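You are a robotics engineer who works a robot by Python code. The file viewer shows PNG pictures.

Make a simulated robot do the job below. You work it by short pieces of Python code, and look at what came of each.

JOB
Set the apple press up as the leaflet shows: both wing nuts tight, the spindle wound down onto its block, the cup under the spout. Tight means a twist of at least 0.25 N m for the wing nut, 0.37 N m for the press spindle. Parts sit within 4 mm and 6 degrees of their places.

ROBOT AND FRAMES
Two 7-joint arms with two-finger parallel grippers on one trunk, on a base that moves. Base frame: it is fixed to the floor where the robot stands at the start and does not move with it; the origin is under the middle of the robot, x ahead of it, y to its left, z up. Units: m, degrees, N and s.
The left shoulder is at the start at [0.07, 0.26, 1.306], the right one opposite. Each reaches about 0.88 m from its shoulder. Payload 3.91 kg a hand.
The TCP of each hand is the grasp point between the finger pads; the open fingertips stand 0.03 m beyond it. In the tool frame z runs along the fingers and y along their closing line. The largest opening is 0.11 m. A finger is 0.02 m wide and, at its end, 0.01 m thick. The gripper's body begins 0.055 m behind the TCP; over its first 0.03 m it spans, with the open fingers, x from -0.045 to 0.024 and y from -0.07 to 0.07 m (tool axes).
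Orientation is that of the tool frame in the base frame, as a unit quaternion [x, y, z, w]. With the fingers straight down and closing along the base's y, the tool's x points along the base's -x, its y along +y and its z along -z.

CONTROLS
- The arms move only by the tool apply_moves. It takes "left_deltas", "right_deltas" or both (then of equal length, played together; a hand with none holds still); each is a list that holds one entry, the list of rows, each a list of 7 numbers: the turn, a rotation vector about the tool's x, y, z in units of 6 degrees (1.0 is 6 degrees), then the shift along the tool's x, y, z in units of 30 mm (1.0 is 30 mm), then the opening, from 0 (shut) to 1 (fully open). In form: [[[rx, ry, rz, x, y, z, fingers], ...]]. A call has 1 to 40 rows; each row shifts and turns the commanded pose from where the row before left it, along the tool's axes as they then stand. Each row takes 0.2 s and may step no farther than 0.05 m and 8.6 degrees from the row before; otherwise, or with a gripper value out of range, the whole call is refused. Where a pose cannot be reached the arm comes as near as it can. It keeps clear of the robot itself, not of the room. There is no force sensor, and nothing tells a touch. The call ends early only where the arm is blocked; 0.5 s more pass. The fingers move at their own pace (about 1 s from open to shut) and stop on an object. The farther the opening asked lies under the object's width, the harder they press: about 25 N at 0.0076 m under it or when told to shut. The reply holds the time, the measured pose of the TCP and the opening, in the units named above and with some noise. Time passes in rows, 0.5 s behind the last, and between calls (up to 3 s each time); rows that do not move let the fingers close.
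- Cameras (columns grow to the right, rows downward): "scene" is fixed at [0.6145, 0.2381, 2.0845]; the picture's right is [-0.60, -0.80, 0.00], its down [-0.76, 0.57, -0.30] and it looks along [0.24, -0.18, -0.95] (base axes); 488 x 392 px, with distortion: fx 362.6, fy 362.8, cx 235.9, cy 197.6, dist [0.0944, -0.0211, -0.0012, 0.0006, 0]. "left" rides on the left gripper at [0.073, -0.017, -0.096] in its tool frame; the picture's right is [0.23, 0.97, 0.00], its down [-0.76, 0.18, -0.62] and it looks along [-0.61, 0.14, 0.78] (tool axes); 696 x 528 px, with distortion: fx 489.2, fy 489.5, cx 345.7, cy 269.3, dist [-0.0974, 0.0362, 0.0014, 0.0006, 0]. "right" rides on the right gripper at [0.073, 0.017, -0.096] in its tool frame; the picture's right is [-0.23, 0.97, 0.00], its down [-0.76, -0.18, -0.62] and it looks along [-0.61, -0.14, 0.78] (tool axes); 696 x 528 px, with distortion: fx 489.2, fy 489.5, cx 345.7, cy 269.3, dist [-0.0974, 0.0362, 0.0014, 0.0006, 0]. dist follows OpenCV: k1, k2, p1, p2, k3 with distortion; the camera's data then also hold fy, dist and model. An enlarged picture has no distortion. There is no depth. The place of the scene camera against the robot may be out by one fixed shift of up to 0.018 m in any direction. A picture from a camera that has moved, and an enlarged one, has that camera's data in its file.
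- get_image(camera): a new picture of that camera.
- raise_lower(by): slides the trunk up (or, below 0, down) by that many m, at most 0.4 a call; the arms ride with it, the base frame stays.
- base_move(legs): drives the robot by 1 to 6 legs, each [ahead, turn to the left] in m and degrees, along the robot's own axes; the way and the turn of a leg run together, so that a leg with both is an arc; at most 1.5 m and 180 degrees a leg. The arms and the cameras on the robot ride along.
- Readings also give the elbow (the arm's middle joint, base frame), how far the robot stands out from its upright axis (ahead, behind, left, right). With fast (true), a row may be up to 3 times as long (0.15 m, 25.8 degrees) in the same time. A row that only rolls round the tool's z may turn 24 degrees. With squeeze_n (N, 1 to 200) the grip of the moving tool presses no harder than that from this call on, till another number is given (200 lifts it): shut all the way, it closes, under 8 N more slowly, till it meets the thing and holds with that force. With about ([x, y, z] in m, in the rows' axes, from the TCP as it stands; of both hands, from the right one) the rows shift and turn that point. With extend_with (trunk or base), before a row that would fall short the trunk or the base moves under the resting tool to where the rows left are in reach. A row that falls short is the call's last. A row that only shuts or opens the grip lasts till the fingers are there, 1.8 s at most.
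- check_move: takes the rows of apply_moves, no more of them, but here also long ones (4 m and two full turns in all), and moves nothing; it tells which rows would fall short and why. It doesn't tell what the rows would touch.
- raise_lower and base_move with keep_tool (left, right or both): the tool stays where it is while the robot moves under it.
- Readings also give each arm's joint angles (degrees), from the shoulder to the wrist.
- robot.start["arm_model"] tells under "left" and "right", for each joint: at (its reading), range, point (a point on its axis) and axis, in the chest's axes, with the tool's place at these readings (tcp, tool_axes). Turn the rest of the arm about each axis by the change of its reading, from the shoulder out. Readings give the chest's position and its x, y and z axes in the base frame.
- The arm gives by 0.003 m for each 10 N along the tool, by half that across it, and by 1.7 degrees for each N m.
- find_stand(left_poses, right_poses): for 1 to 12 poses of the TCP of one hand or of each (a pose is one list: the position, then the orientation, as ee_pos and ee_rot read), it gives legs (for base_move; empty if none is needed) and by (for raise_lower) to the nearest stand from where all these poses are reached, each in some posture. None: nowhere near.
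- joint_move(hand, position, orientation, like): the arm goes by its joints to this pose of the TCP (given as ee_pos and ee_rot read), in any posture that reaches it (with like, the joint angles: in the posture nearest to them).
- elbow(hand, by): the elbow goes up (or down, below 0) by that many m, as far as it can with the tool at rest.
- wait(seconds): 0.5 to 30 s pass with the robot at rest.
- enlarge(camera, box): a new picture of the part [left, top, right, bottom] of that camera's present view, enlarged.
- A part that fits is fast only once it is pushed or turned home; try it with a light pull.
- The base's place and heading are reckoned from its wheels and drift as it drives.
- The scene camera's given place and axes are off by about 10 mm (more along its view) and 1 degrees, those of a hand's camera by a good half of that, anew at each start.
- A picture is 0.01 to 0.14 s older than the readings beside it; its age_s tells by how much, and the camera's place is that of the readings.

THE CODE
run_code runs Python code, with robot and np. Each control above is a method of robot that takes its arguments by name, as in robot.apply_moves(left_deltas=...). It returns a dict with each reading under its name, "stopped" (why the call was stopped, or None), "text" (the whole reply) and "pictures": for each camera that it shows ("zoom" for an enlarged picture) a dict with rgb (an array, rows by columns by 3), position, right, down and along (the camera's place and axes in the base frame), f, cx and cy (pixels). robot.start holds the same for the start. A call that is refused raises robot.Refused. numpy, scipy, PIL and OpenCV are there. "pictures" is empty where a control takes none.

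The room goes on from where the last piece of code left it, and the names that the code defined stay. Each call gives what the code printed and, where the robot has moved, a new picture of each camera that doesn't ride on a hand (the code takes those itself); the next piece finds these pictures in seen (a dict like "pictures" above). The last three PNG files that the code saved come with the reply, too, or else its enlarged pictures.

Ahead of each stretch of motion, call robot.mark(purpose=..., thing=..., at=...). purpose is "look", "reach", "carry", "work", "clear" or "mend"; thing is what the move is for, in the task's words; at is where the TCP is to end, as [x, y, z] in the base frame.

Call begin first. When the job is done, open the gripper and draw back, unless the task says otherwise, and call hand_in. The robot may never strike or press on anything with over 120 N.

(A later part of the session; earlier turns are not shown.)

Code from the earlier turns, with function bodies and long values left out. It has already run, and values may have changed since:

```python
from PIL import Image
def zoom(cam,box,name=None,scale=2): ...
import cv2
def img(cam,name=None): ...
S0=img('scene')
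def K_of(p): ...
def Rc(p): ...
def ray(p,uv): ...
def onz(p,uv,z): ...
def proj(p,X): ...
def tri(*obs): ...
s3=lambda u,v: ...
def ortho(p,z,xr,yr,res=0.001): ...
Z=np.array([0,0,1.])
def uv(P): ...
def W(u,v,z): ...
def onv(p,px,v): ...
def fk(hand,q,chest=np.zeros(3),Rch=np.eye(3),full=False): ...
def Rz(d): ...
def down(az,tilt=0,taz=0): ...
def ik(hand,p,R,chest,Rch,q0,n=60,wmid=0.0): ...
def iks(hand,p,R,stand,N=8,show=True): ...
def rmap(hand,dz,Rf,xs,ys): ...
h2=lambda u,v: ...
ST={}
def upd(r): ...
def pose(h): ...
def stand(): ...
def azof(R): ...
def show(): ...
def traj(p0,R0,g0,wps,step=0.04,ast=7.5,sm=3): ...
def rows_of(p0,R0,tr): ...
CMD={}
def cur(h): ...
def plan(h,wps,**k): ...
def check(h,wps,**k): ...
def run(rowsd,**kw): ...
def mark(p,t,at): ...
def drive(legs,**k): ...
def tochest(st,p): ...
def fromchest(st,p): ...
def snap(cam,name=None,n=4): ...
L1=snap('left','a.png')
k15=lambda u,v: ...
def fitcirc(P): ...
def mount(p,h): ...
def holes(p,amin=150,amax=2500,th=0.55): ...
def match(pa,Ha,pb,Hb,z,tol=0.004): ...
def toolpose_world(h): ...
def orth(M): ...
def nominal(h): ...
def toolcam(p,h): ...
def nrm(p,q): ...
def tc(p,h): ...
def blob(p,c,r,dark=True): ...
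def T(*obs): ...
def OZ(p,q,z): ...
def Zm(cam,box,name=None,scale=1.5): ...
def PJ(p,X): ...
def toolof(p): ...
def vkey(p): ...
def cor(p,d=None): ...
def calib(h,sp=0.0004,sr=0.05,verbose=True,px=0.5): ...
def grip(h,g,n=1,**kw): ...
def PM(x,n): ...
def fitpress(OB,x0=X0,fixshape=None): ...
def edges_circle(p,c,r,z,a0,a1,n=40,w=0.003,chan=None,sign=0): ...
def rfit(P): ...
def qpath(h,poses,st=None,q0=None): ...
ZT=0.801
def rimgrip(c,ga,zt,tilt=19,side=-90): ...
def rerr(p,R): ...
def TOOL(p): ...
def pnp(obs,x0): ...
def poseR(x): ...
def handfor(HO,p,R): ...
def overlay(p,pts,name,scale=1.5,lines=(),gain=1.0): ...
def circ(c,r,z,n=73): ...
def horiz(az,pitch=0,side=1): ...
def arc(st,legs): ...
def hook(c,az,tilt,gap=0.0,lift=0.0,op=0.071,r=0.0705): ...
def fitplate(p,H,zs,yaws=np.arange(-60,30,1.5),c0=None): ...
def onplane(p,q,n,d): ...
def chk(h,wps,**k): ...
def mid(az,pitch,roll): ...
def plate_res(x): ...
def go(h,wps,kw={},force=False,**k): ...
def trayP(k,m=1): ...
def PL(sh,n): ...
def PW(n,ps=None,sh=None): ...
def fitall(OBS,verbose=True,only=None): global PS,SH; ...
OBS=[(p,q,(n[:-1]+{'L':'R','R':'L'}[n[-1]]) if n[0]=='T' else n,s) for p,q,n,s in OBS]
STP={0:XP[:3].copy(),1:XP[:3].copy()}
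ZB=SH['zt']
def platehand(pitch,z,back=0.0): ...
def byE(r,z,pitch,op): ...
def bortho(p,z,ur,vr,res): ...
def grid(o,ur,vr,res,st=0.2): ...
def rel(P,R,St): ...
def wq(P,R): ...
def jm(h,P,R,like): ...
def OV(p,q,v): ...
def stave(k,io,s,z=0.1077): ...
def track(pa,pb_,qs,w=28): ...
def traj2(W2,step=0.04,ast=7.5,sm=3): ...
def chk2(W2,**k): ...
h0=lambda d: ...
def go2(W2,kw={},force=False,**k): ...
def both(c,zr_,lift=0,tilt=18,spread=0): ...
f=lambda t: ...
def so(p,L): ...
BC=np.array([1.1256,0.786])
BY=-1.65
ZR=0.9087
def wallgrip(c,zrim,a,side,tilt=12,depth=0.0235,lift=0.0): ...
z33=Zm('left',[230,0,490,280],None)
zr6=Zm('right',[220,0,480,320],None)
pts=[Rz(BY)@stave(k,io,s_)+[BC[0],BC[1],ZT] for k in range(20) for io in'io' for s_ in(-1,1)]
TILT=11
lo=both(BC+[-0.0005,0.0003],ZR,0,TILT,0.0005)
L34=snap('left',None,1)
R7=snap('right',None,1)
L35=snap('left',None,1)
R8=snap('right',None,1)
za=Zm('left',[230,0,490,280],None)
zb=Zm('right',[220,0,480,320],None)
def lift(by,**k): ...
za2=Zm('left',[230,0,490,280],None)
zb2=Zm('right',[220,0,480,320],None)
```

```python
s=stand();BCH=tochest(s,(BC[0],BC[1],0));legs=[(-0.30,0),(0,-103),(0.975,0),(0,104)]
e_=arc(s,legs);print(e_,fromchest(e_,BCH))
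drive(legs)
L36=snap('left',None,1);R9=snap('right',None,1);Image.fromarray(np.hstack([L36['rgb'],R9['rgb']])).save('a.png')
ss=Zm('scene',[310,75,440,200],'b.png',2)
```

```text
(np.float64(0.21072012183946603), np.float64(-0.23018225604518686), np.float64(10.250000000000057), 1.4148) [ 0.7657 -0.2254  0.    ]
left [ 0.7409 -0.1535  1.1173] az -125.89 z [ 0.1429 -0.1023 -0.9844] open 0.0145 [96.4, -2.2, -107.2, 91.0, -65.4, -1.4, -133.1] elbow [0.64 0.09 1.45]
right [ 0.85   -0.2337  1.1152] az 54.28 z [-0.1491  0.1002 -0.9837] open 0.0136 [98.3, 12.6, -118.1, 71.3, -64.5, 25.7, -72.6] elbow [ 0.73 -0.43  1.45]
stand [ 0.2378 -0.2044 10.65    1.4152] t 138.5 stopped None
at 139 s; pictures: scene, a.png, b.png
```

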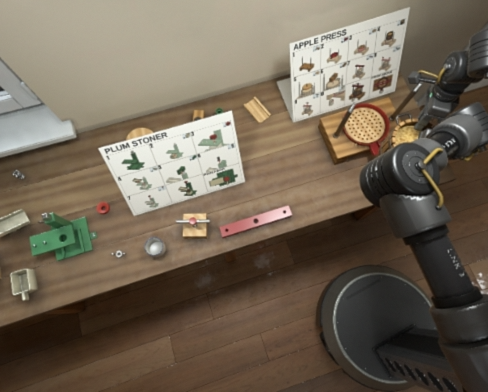

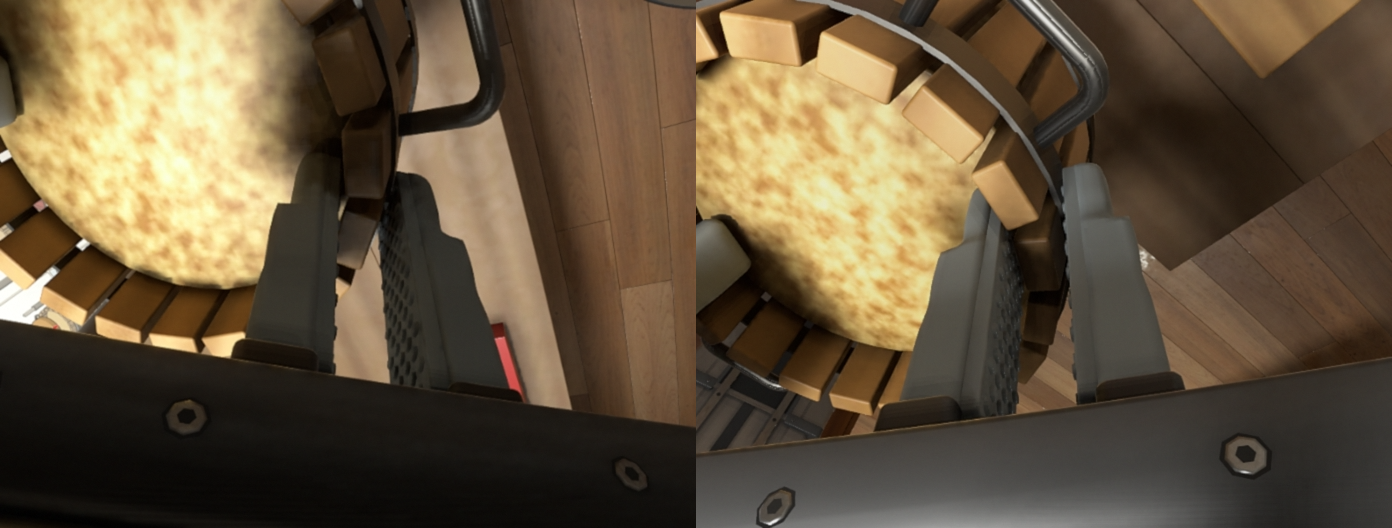

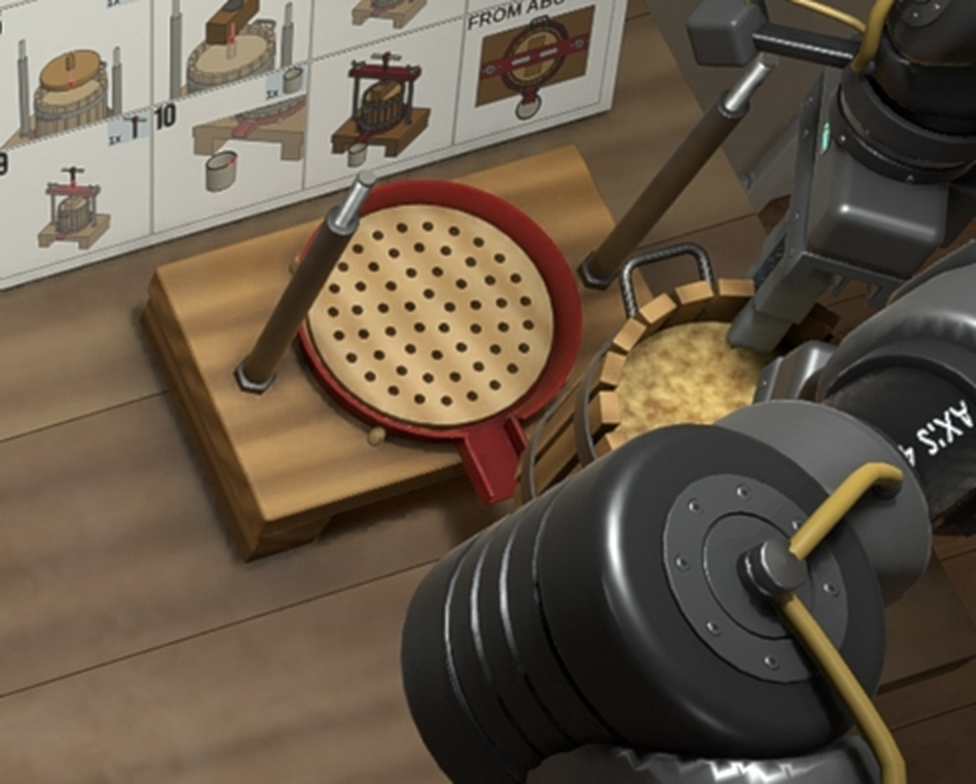

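```python
zr9=Zm('right',[450,0,696,185],'a.png')
c=OZ(R9,(567,78),ZB);print('FR corner',c,'model',PW('c_FR'),'edges',OZ(R9,(500,2),ZB),OZ(R9,(665,2),ZB))
print('bench corner',OZ(R9,(475,270),ZT),OZ(S0,s3(1367,535),ZT),'bench side',OZ(R9,(690,140),ZT))
print('bench edge L',OZ(L36,(500,115),ZT),OZ(L36,(569,405),ZT),'bar',OZ(L36,(505,324),ZT))
print('basket in scene',[OZ(ss,h2(*q),1.109) for q in[(600,395),(625,322),(715,281)]])
```

```text
FR corner [ 0.8898 -0.3302  0.8694] model [ 0.8772 -0.3381  0.8694] edges [ 0.8889 -0.265   0.8694] [ 0.954  -0.3311  0.8694]
bench corner [ 0.7075 -0.461   0.801 ] [ 0.6925 -0.4674  0.801 ] bench side [ 0.9256 -0.4668  0.801 ]
bench edge L [ 0.7036 -0.0682  0.801 ] [0.7021 0.2992 0.801 ] bar [0.7485 0.1548 0.801 ]
basket in scene [array([ 0.8063, -0.145 ,  1.109 ]), array([ 0.8375, -0.1715,  1.109 ]), array([ 0.8446, -0.2207,  1.109 ])]
at 139 s; pictures: a.png
```

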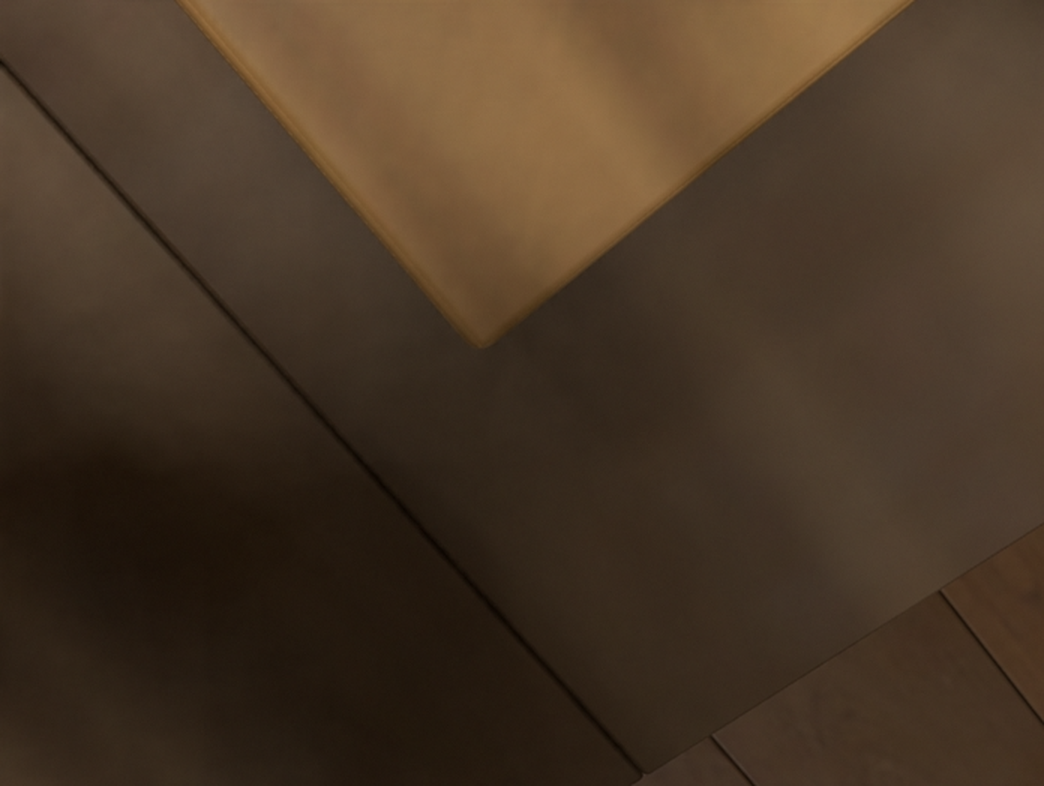

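```python
a=OZ(zr9,k15(180,0),ZB);b=OZ(zr9,k15(484,351),ZB);d=OZ(zr9,k15(915,0),ZB);print(a,b,d,np.degrees(np.arctan2(*(d-b)[1::-1])),np.degrees(np.arctan2(*(a-b)[1::-1]))-90)
s=stand();mid0=(pose('left')[0]+pose('right')[0])/2;mc=tochest(s,mid0)
legs=[(0.172,-3.3)]
for f in(0.5,1): print(fromchest(arc(s,[(0.172*f,-3.3*f)]),mc))
drive(legs)
L37=snap('left',None,1);R10=snap('right',None,1);Image.fromarray(np.hstack([L37['rgb'],R10['rgb']])).save('a.png')
ss=Zm('scene',[310,60,440,185],'b.png',2)
```

```text
[ 0.8884 -0.2574  0.8694] [ 0.8895 -0.3309  0.8694] [ 0.9553 -0.3302  0.8694] 0.6132744736473044 0.8726197960595954
[ 0.8803 -0.195   1.1162]
[ 0.965  -0.1988  1.1162]
left [ 0.9113 -0.1551  1.1151] az -129.40 z [ 0.121  -0.1005 -0.9876] open 0.0144 [96.5, -2.8, -107.3, 89.9, -66.0, -0.1, -133.6] elbow [0.81 0.09 1.44]
right [ 1.0149 -0.2428  1.111 ] az 50.89 z [-0.13    0.0989 -0.9866] open 0.0128 [98.2, 12.4, -118.1, 71.9, -64.5, 24.6, -72.0] elbow [ 0.88 -0.43  1.46]
stand [ 0.4034 -0.1769  7.25    1.414 ] t 140.6 stopped None
at 141 s; pictures: scene, a.png, b.png
```

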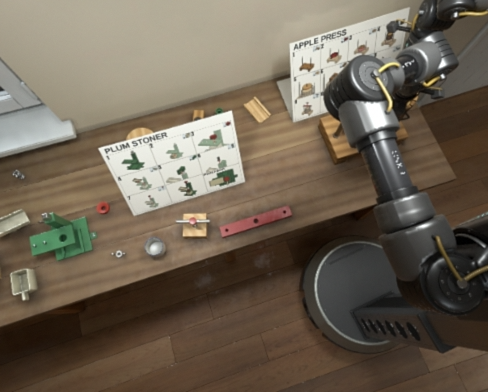

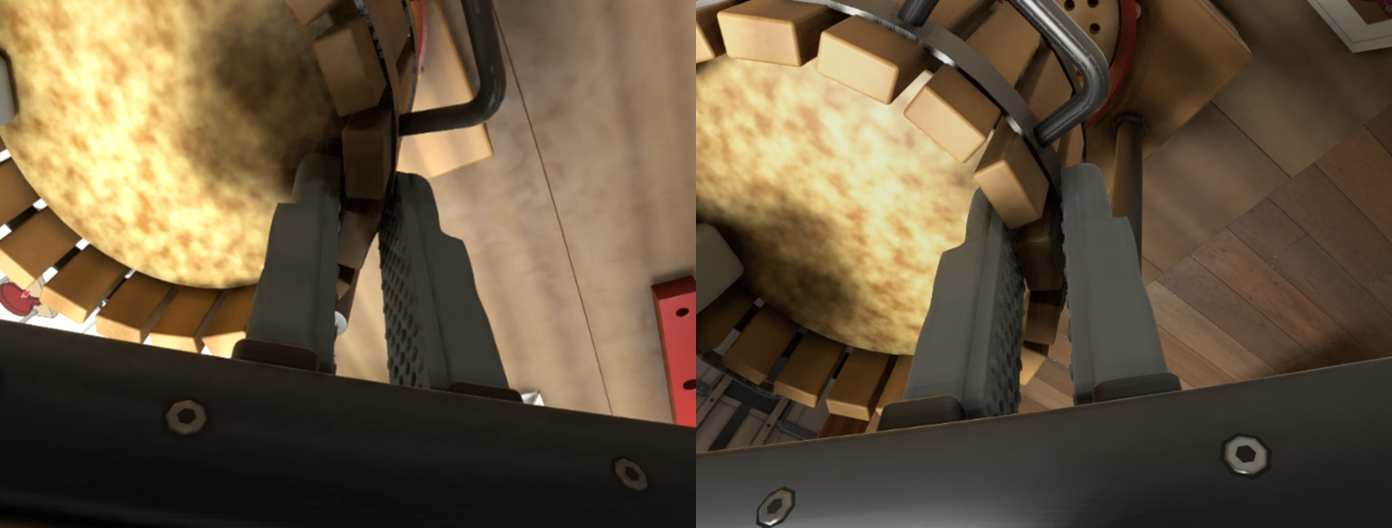

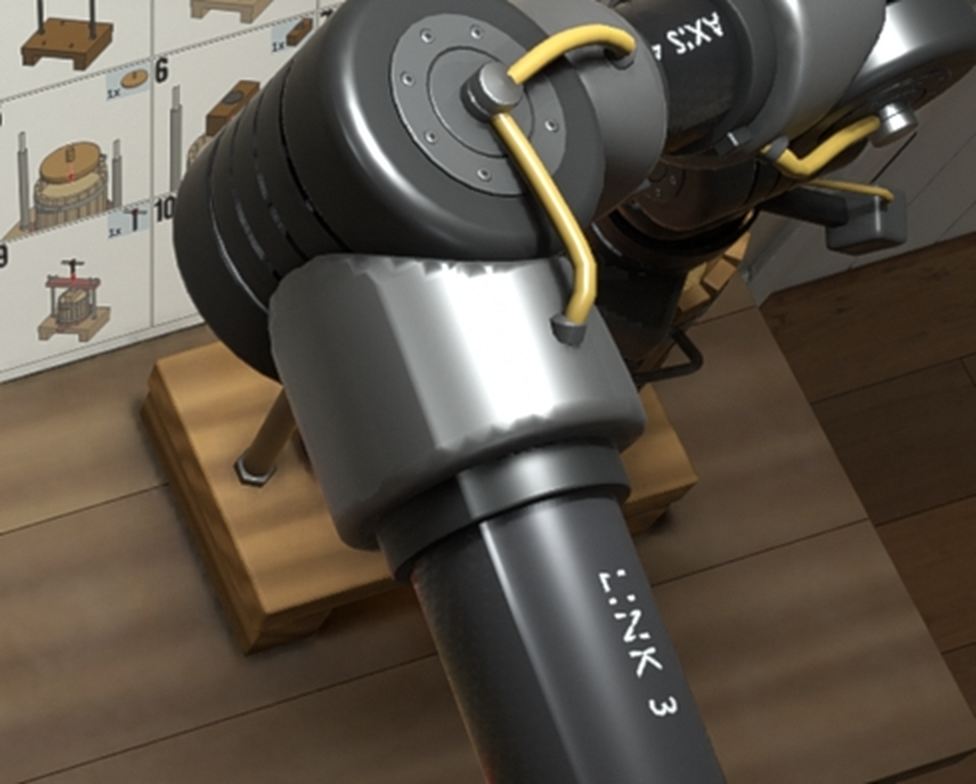

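```python
z37=Zm('left',[290,0,530,200],'a.png');zr10=Zm('right',[340,0,580,180],'b.png');z37b=Zm('left',[0,170,380,380],'c.png')
```

```text
at 141 s; pictures: a.png, b.png, c.png
```

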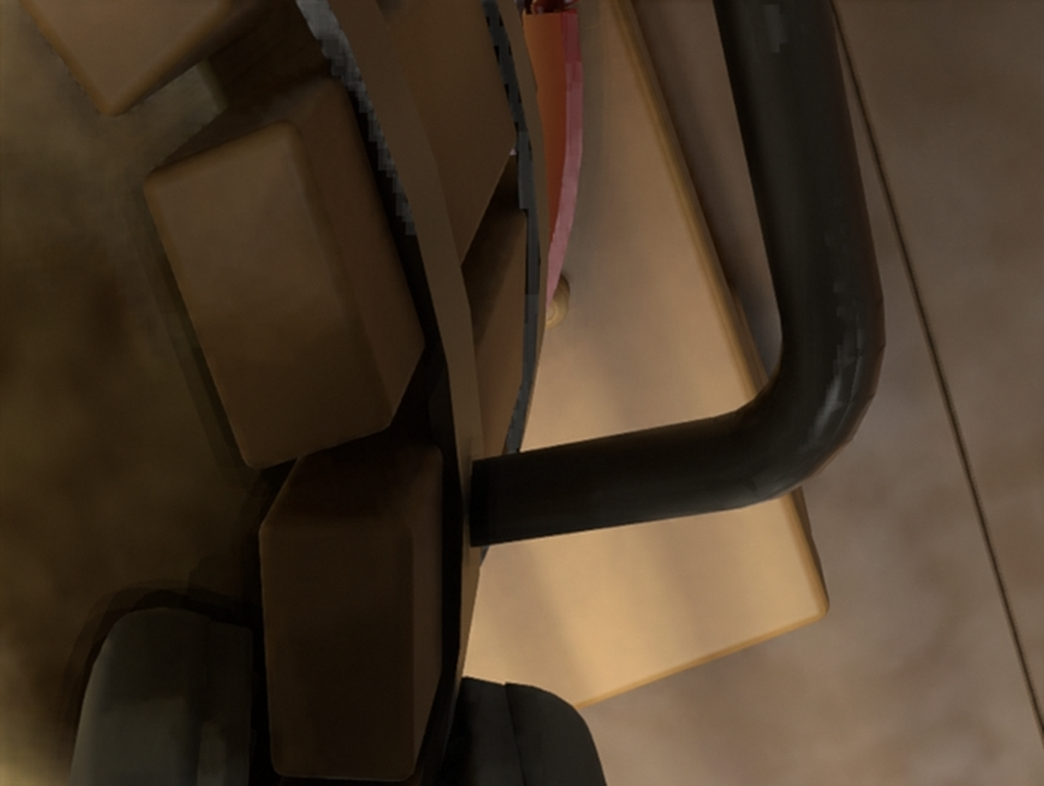

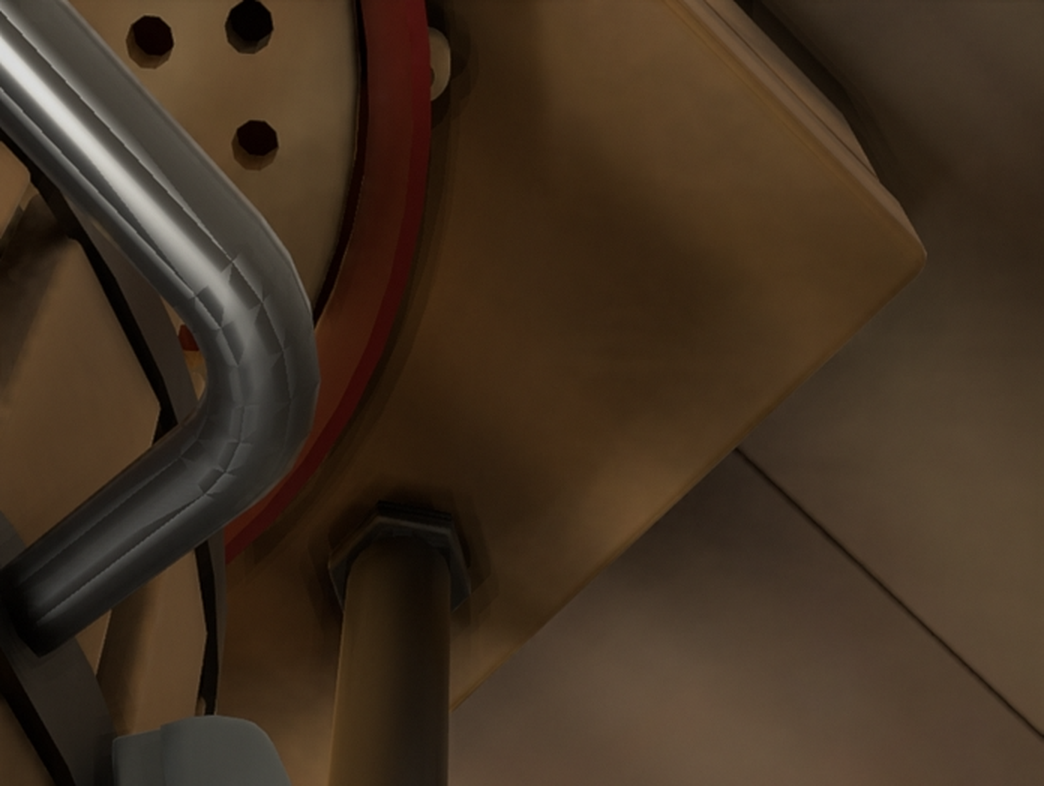

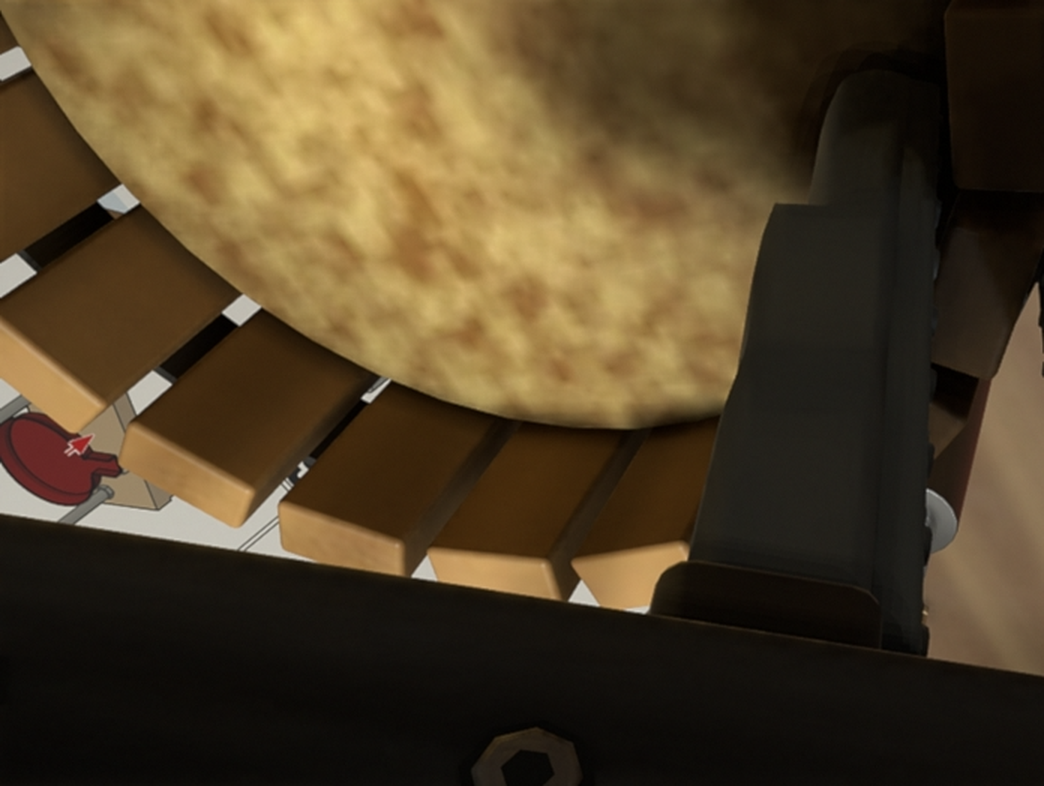

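```python
OBS+=[(z37,k15(827,613),'c_FL',2),(z37,k15(548,313),'p_FL',2),(z37,k15(577,12),'T_rimL',2),(zr10,k15(927,260),'c_BR',2),(zr10,k15(400,575),'n_R',2)]
STP[2]=np.array([0.973,-0.197,0.7]);DD=fitall(OBS,only=2);print([((d[:3]*1e3).round(1),np.degrees(d[3:]).round(2)) for d in DD.values()])
print('t_L',PJ(z37b,PW('t_L'))*1.5)
o37=[(z37,k15(*q),stave(*m)) for q,m in[((143,183),(0,'i',-1)),((292,120),(0,'o',-1)),((390,428),(0,'o',1)),((250,470),(0,'i',1)),((259,530),(1,'i',-1)),((410,520),(1,'o',-1)),((408,783),(1,'o',1)),((276,778),(1,'i',1))]]
x=pnp(o37,[0.963,-0.199,1.0,0,0,-3.6])
for k in range(5,10): print(k,[(PJ(z37b,x[:3]+poseR(x)@stave(k,'i',s_))[0]*1.5).round() for s_ in(-1,1)])
```

```text
press [ 0.9714 -0.1953  0.402 ] sd [0.0012 0.0013 0.0036] rms 0.48
big []
[(array([ 0.1, -0.3,  0.1]), array([ 0.06, -0.04,  0.03])), (array([-0.3,  0.4, -1. ]), array([-0.05,  0.05, -0.13]))]
t_L [[857.4301 685.033 ]]
[ 0.9697 -0.202   1.0098 -0.801  -4.6033 -5.5269] rms px 2.18
5 [array([664., 578.]), array([544., 606.])]
6 [array([516., 608.]), array([385., 605.])]
7 [array([355., 600.]), array([218., 567.])]
8 [array([187., 556.]), array([ 47., 492.])]
9 [array([ 16., 474.]), array([-122.,  379.])]
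at 141 s; pictures: none, as the robot has not moved
```

```python
print('s_L',PJ(z37b,PW('s_L'))*1.5)
o37+=[(z37b,k15(*q),stave(*m)) for q,m in[((254,490),(8,'i',-1)),((131,424),(8,'i',1)),((403,541),(7,'i',-1)),((281,503),(7,'i',1)),((549,559),(6,'i',-1)),((428,549),(6,'i',1)),((688,542),(5,'i',-1)),((572,560),(5,'i',1)),((238,528),(8,'o',-1)),((120,459),(8,'o',1))]]
x37=pnp(o37,[0.963,-0.199,1.0,0,0,-3.6]);print('rim centre',x37[:3]+poseR(x37)@[0,0,0.1077])
pts=[x37[:3]+poseR(x37)@stave(k,io,s_) for k in range(20) for io in'io' for s_ in(-1,1)]
overlay(R10,pts,'a.png',2,gain=1.2)
```

```text
s_L [[906.357  512.2302]]
[ 0.9575 -0.1997  1.0023 -0.3371  2.1053 -5.2017] rms px 1.96
rim centre [ 0.9615 -0.1995  1.1099]
at 141 s; pictures: a.png
```

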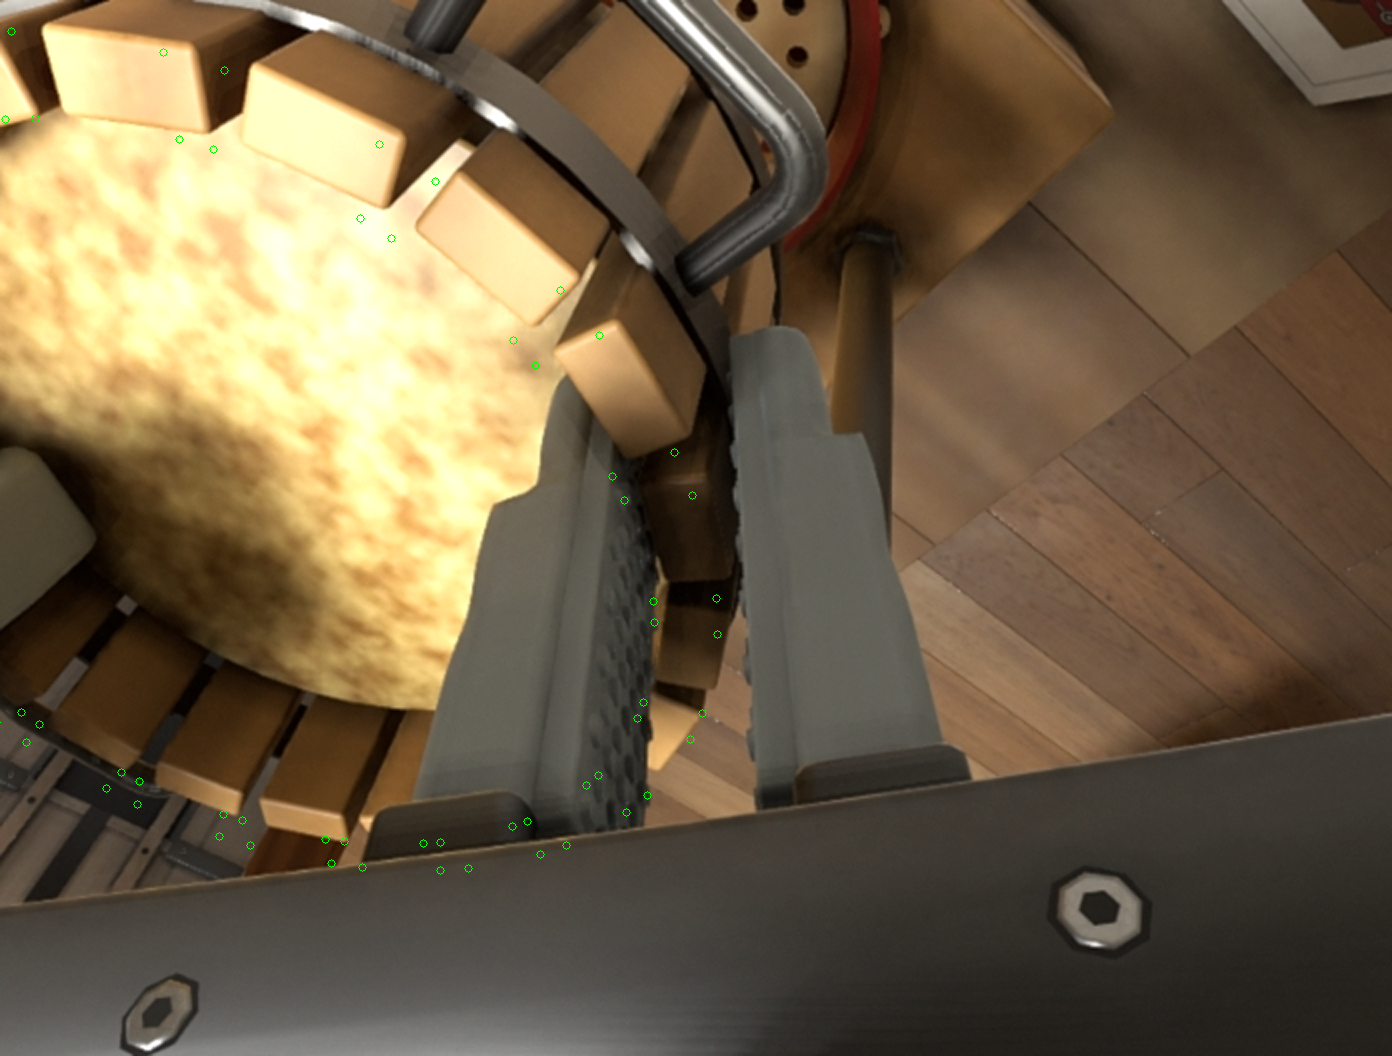

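```python
PC=PS[:2].copy();PY=PS[2]
c0=np.array([0.963,-0.1995,0]);c1=np.array([PC[0],PC[1],0]);Rr=Rz(5.1)
def mv(h,dz,f=1.0):
    p,R=P0[h];Rf=Rz(5.1*f);return c0+(c1-c0)*f+Rf@(p-c0)+Z*(dz+(0.0018 if h=='right' else -0.0018)),Rf@R
P0={h:pose(h) for h in('left','right')}
mark('carry','basket',mv('left',-0.122)[0])
go2({h:[mv(h,-0.04)+(0,0.015),mv(h,-0.100)+(0,0.02)] for h in P0},ast=3)
L38=snap('left',None,1);R11=snap('right',None,1);Image.fromarray(np.hstack([L38['rgb'],R11['rgb']])).save('a.png')
z38=Zm('left',[330,0,570,240],'b.png');zr11=Zm('right',[320,0,560,200],'c.png')
```

```text
left err mm [-3.5  0.4  1.2] deg [0.46 0.71 0.17] open 0.0135
right err mm [-2.4  3.2  1. ] deg [-0.24 -0.58  0.39] open 0.0129
at 143 s; pictures: scene, a.png, b.png, c.png
```

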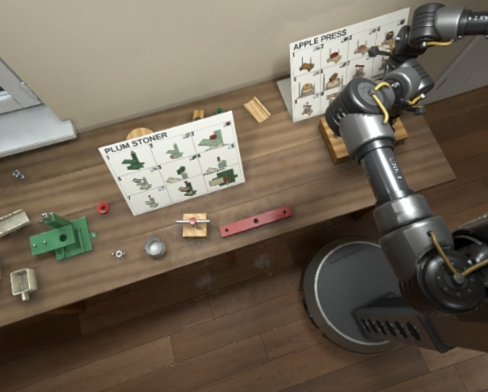

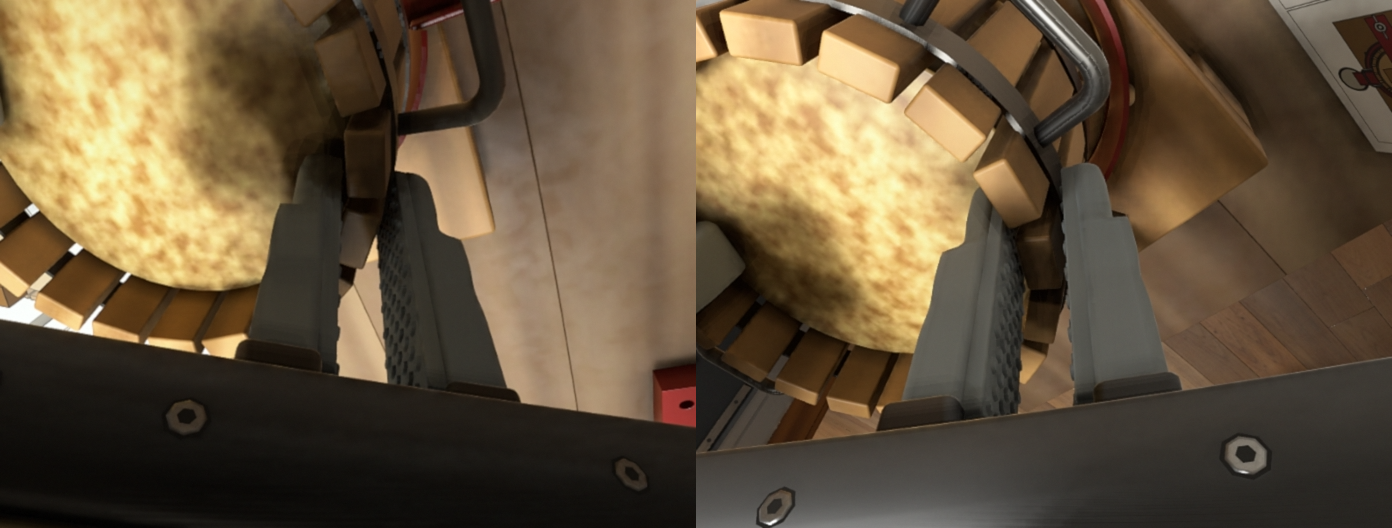

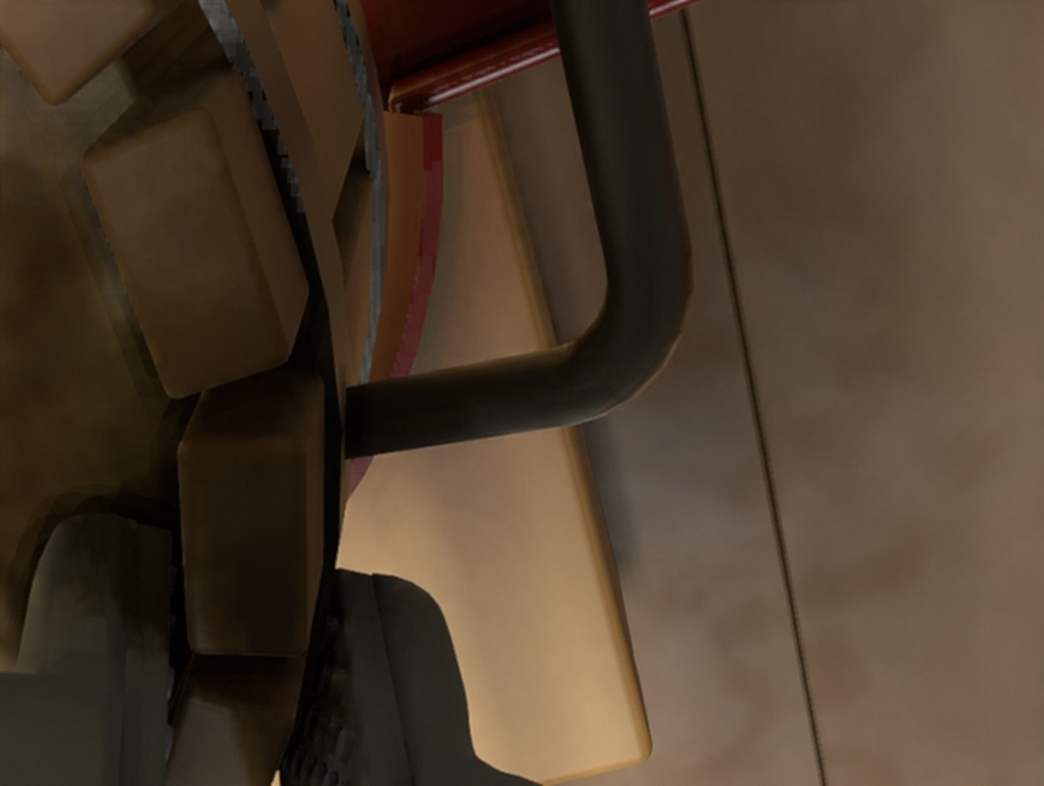

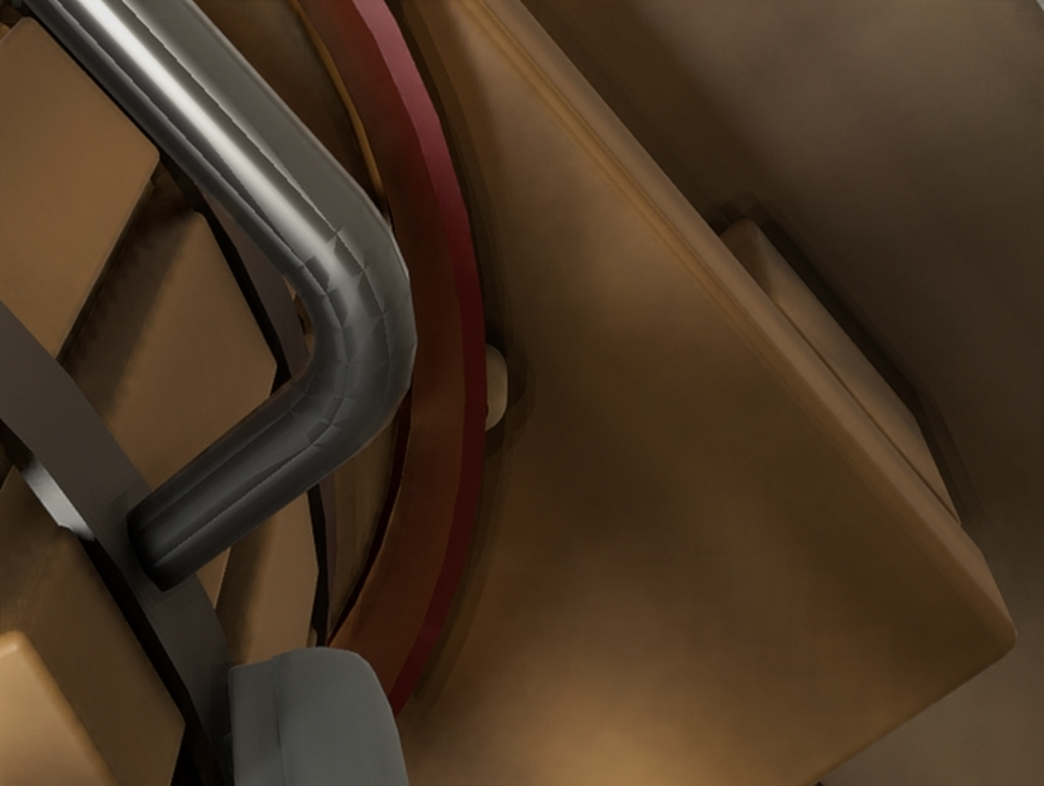

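```python
def pol(P): d=P[:2]-PC;return (round(float(np.linalg.norm(d)*1e3),1),round(float(np.degrees(np.arctan2(d[1],d[0]))))) 
zh=0.902+0.024
print('L hoop',[pol(OZ(z38,k15(*q),zh)) for q in[(352,0),(378,120),(384,230),(372,370)]],'rim',[pol(OZ(z38,k15(*q),ZB+0.022)) for q in[(442,115),(440,240),(415,360),(352,495)]])
print('R hoop',[pol(OZ(zr11,k15(*q),zh)) for q in[(215,210),(288,370),(328,540),(328,640)]],'rim',[pol(OZ(zr11,k15(*q),ZB+0.022)) for q in[(385,0),(450,160),(483,330),(478,520),(400,710)]])
print(OZ(z38,k15(652,756),ZB)-PW('c_FL'),OZ(z38,k15(442,114),ZB+0.022)-PW('T_rimL'),OZ(zr11,k15(1018,641),ZB)-PW('c_BR'))
tl,tr_=toolof(z38)[0],toolof(zr11)[0];print(tl,tr_,(tl+tr_)/2-[PC[0],PC[1],0],np.degrees(np.arctan2(*(tl-tr_)[1::-1]))-144)
```

```text
L hoop [(74.1, -178), (74.0, 173), (73.7, 164), (74.0, 151)] rim [(79.9, 168), (80.4, 157), (80.8, 145), (81.4, 130)]
R hoop [(65.8, -12), (65.7, -26), (66.5, -41), (66.9, -51)] rim [(82.2, -11), (81.8, -23), (81.6, -36), (82.0, -51), (81.3, -70)]
[ 0.0011  0.0009 -0.    ] [0.0018 0.0002 0.    ] [-0.001   0.0012 -0.    ]
[ 0.9144 -0.155   1.0151] [ 1.0228 -0.2323  1.0126] [-0.0028  0.0016  1.0138] 0.5129003754881296
at 143 s; pictures: none, as the robot has not moved
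```

```python
P0={h:cur(h) for h in('left','right')};dl={'left':-0.0012,'right':0.0012}
go2({h:[(P0[h][0]+[0.003,-0.0016,-0.006+dl[h]],None,0,0.005),(P0[h][0]+[0.003,-0.0016,-0.026+dl[h]],None,0,0.007)] for h in P0})
z39=Zm('left',[330,0,570,240],None);zr12=Zm('right',[320,0,560,200],None);Image.fromarray(np.hstack([z39['rgb'],zr12['rgb']])).save('a.png')
tl,tr_=toolof(z39)[0],toolof(zr12)[0];print(tl,tr_,(tl+tr_)/2-[PC[0],PC[1],0],np.degrees(np.arctan2(*(tl-tr_)[1::-1]))-144)
```

```text
left err mm [-2.1 -1.1  9.9] deg [0.32 0.33 0.29] open 0.0134
right err mm [-2.9  1.4  7.6] deg [-0.12 -0.75  0.15] open 0.0132
[ 0.9166 -0.1575  0.9972] [ 1.0257 -0.2349  0.9953] [-0.0002 -0.001   0.9962] 0.6288814147044093
at 144 s; pictures: scene, a.png
```

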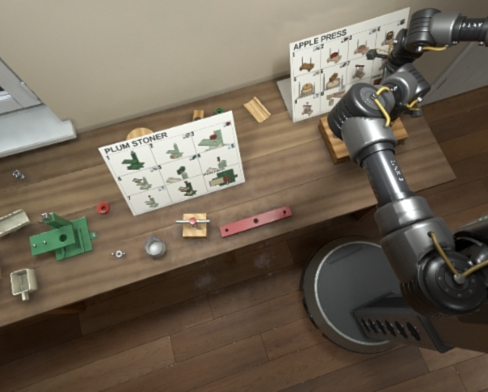

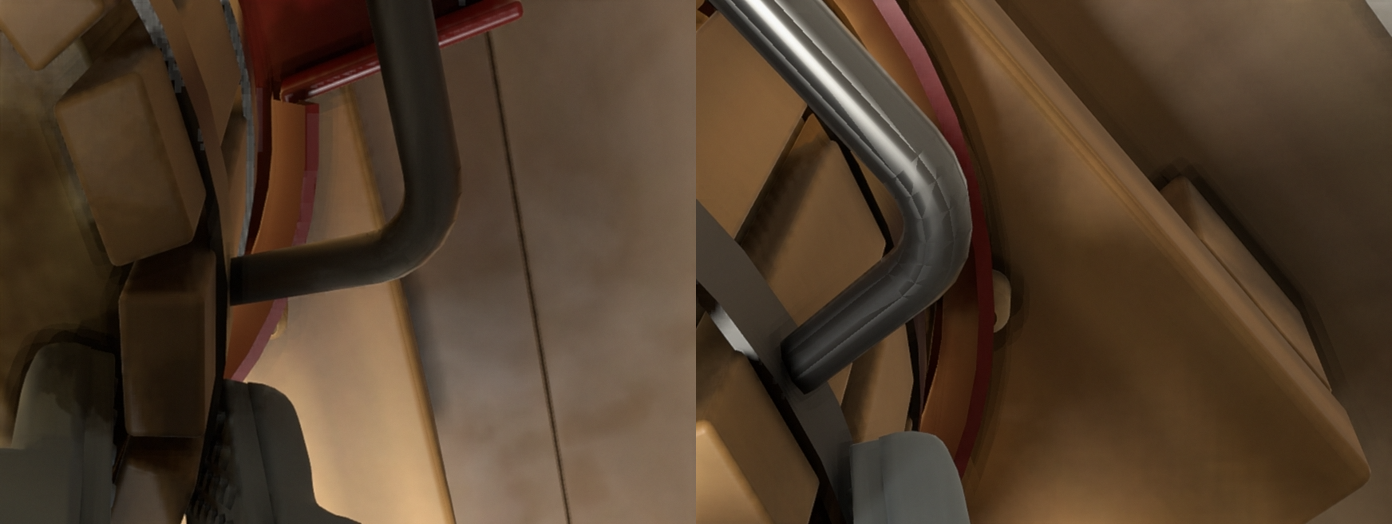

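```python
mark('clear','basket',cur('left')[0]+[0,0,0.14])
P0={h:cur(h) for h in('left','right')};eo=Rz(144)@np.array([1.,0,0])
go2({h:[(P0[h][0]+[0,0,0.005],None,0.3,0.002)] for h in P0},sm=1)
CMD.clear();P0={h:pose(h) for h in('left','right')}
go2({h:[(P0[h][0]+[0,0,0.035],None,0.3,0.018),(P0[h][0]+[0,0,0.14]+eo*(0.02 if h=='left' else -0.02),None,0.7)] for h in P0});show()
L40=snap('left',None,1);R13=snap('right',None,1);Image.fromarray(np.hstack([L40['rgb'],R13['rgb']])).save('a.png')
z40=Zm('left',[150,0,520,260],'b.png')
print('block',[OZ(L1,q,0.83) for q in[(527,338),(497,320)]],[OZ(S0,s3(*q),0.83) for q in[(583,331),(611,332),(580,360),(609,352)]])
Image.fromarray(cv2.resize(L1['rgb'][230:350,470:580],None,fx=7,fy=7,interpolation=cv2.INTER_CUBIC)).save('c.png')
```

```text
left err mm [-4.2 -0.5  1.4] deg [-0.03  0.04  0.06] open 0.033
right err mm [-4.4 -0.2  2.3] deg [ 0.21  0.12 -0.2 ] open 0.0328
left err mm [-0.1  1.1  2.3] deg [-0.07  0.09 -0.01] open 0.077
right err mm [ 0.   1.3 -0.7] deg [-0.34 -0.12  0.02] open 0.0768
left [ 0.8985 -0.1449  1.1348] az -124.24 z [ 0.1273 -0.0909 -0.9877] open 0.077 [97.9, -1.1, -105.3, 93.8, -68.5, -0.3, -126.3] elbow [0.82 0.1  1.46]
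right [ 1.0418 -0.2461  1.1346] az 55.81 z [-0.1379  0.0852 -0.9868] open 0.0768 [100.3, 8.0, -122.7, 61.1, -65.9, 32.9, -83.2] elbow [ 0.88 -0.41  1.47]
stand [ 0.4032 -0.1769  7.25    1.4147] t 147.5 stopped None
block [array([1.2369, 0.3727, 0.83  ]), array([1.2171, 0.3334, 0.83  ])] [array([1.2366, 0.3699, 0.83  ]), array([1.2246, 0.3357, 0.83  ]), array([1.1976, 0.3846, 0.83  ]), array([1.1977, 0.3459, 0.83  ])]
at 147 s; pictures: scene, a.png, b.png, c.png
```

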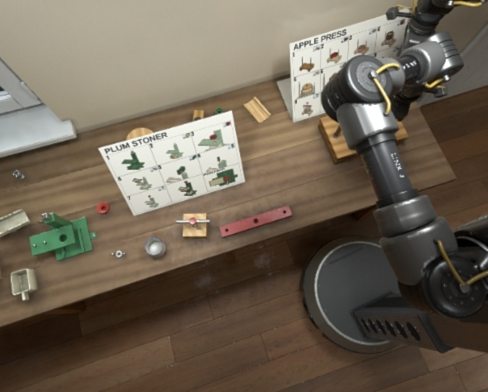

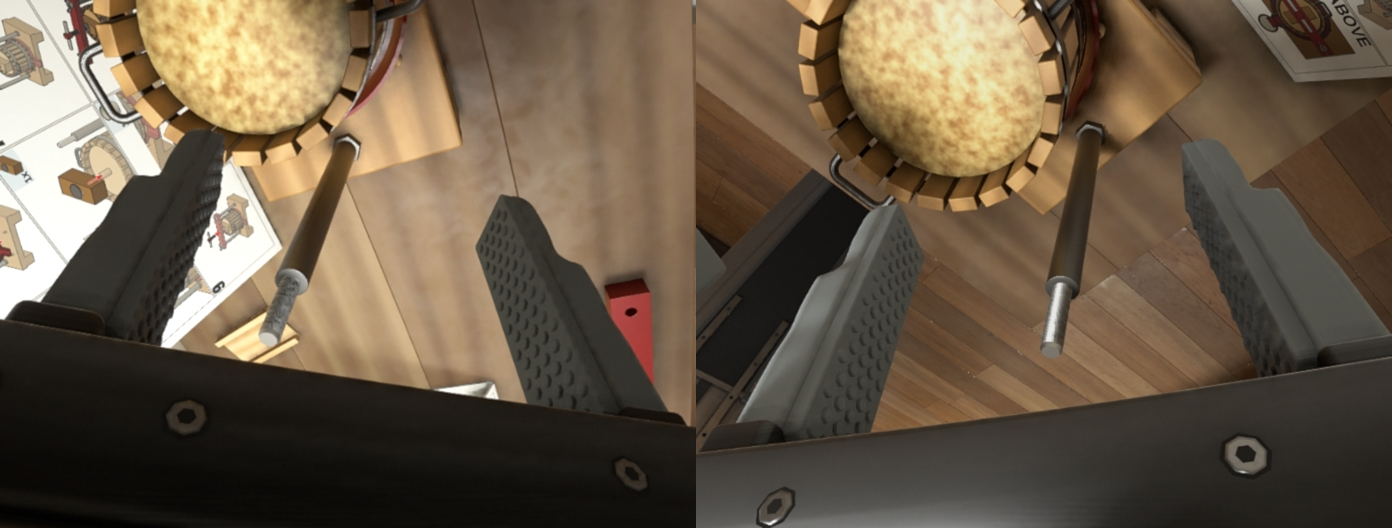

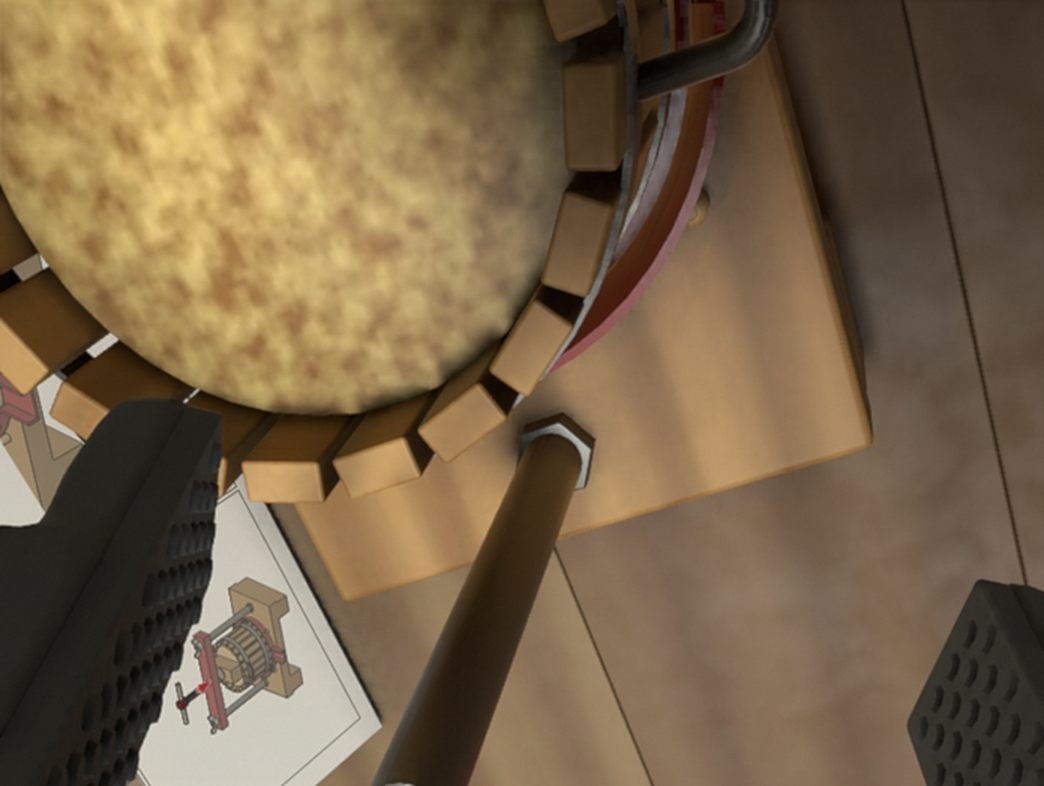

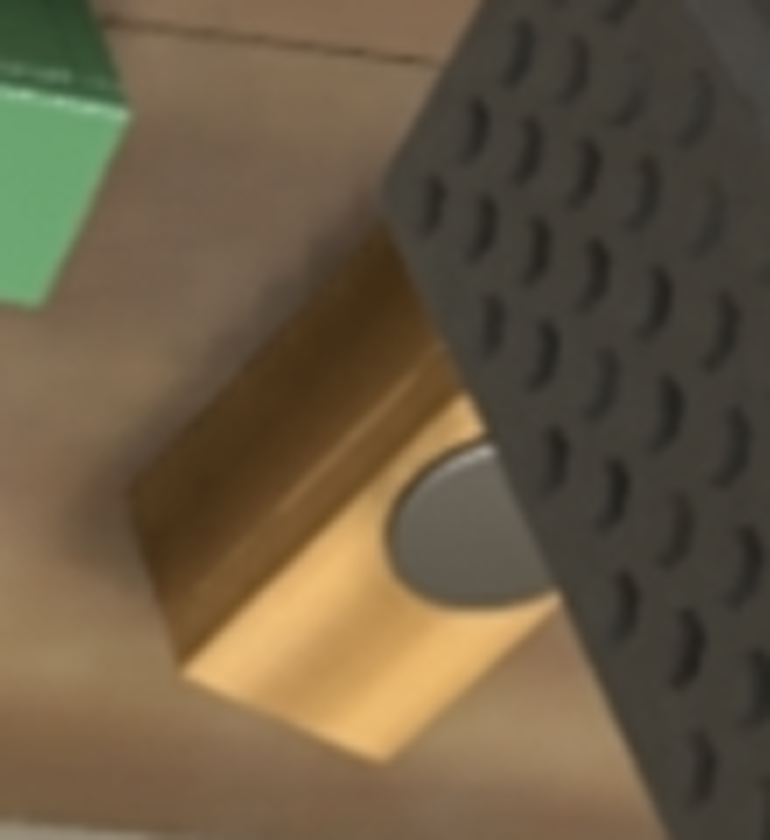

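```python
z40b=Zm('left',[230,240,340,360],'a.png');zr13=Zm('right',[90,0,520,230],'b.png');zr13b=Zm('right',[310,255,420,375],'c.png')
c7=lambda u,v:(470+(u+.5)/7-.5,230+(v+.5)/7-.5)
f=OZ(L1,c7(130,490),ZT);print(f,OZ(L1,c7(385,222),ZT))
for z in(0.83,0.835,0.84): print(z,[OZ(L1,c7(*q),z) for q in[(182,675),(380,763),(470,393),(478,527)]])
```

```text
[1.2165 0.3306 0.801 ] [1.1636 0.3498 0.801 ]
0.83 [array([1.2252, 0.3347, 0.83  ]), array([1.2382, 0.3697, 0.83  ]), array([1.1691, 0.3556, 0.83  ]), array([1.1918, 0.366 , 0.83  ])]
0.835 [array([1.2206, 0.3319, 0.835 ]), array([1.2334, 0.3664, 0.835 ]), array([1.1654, 0.3525, 0.835 ]), array([1.1877, 0.3627, 0.835 ])]
0.84 [array([1.216 , 0.3291, 0.84  ]), array([1.2286, 0.3631, 0.84  ]), array([1.1616, 0.3494, 0.84  ]), array([1.1836, 0.3595, 0.84  ])]
at 147 s; pictures: a.png, b.png, c.png
```

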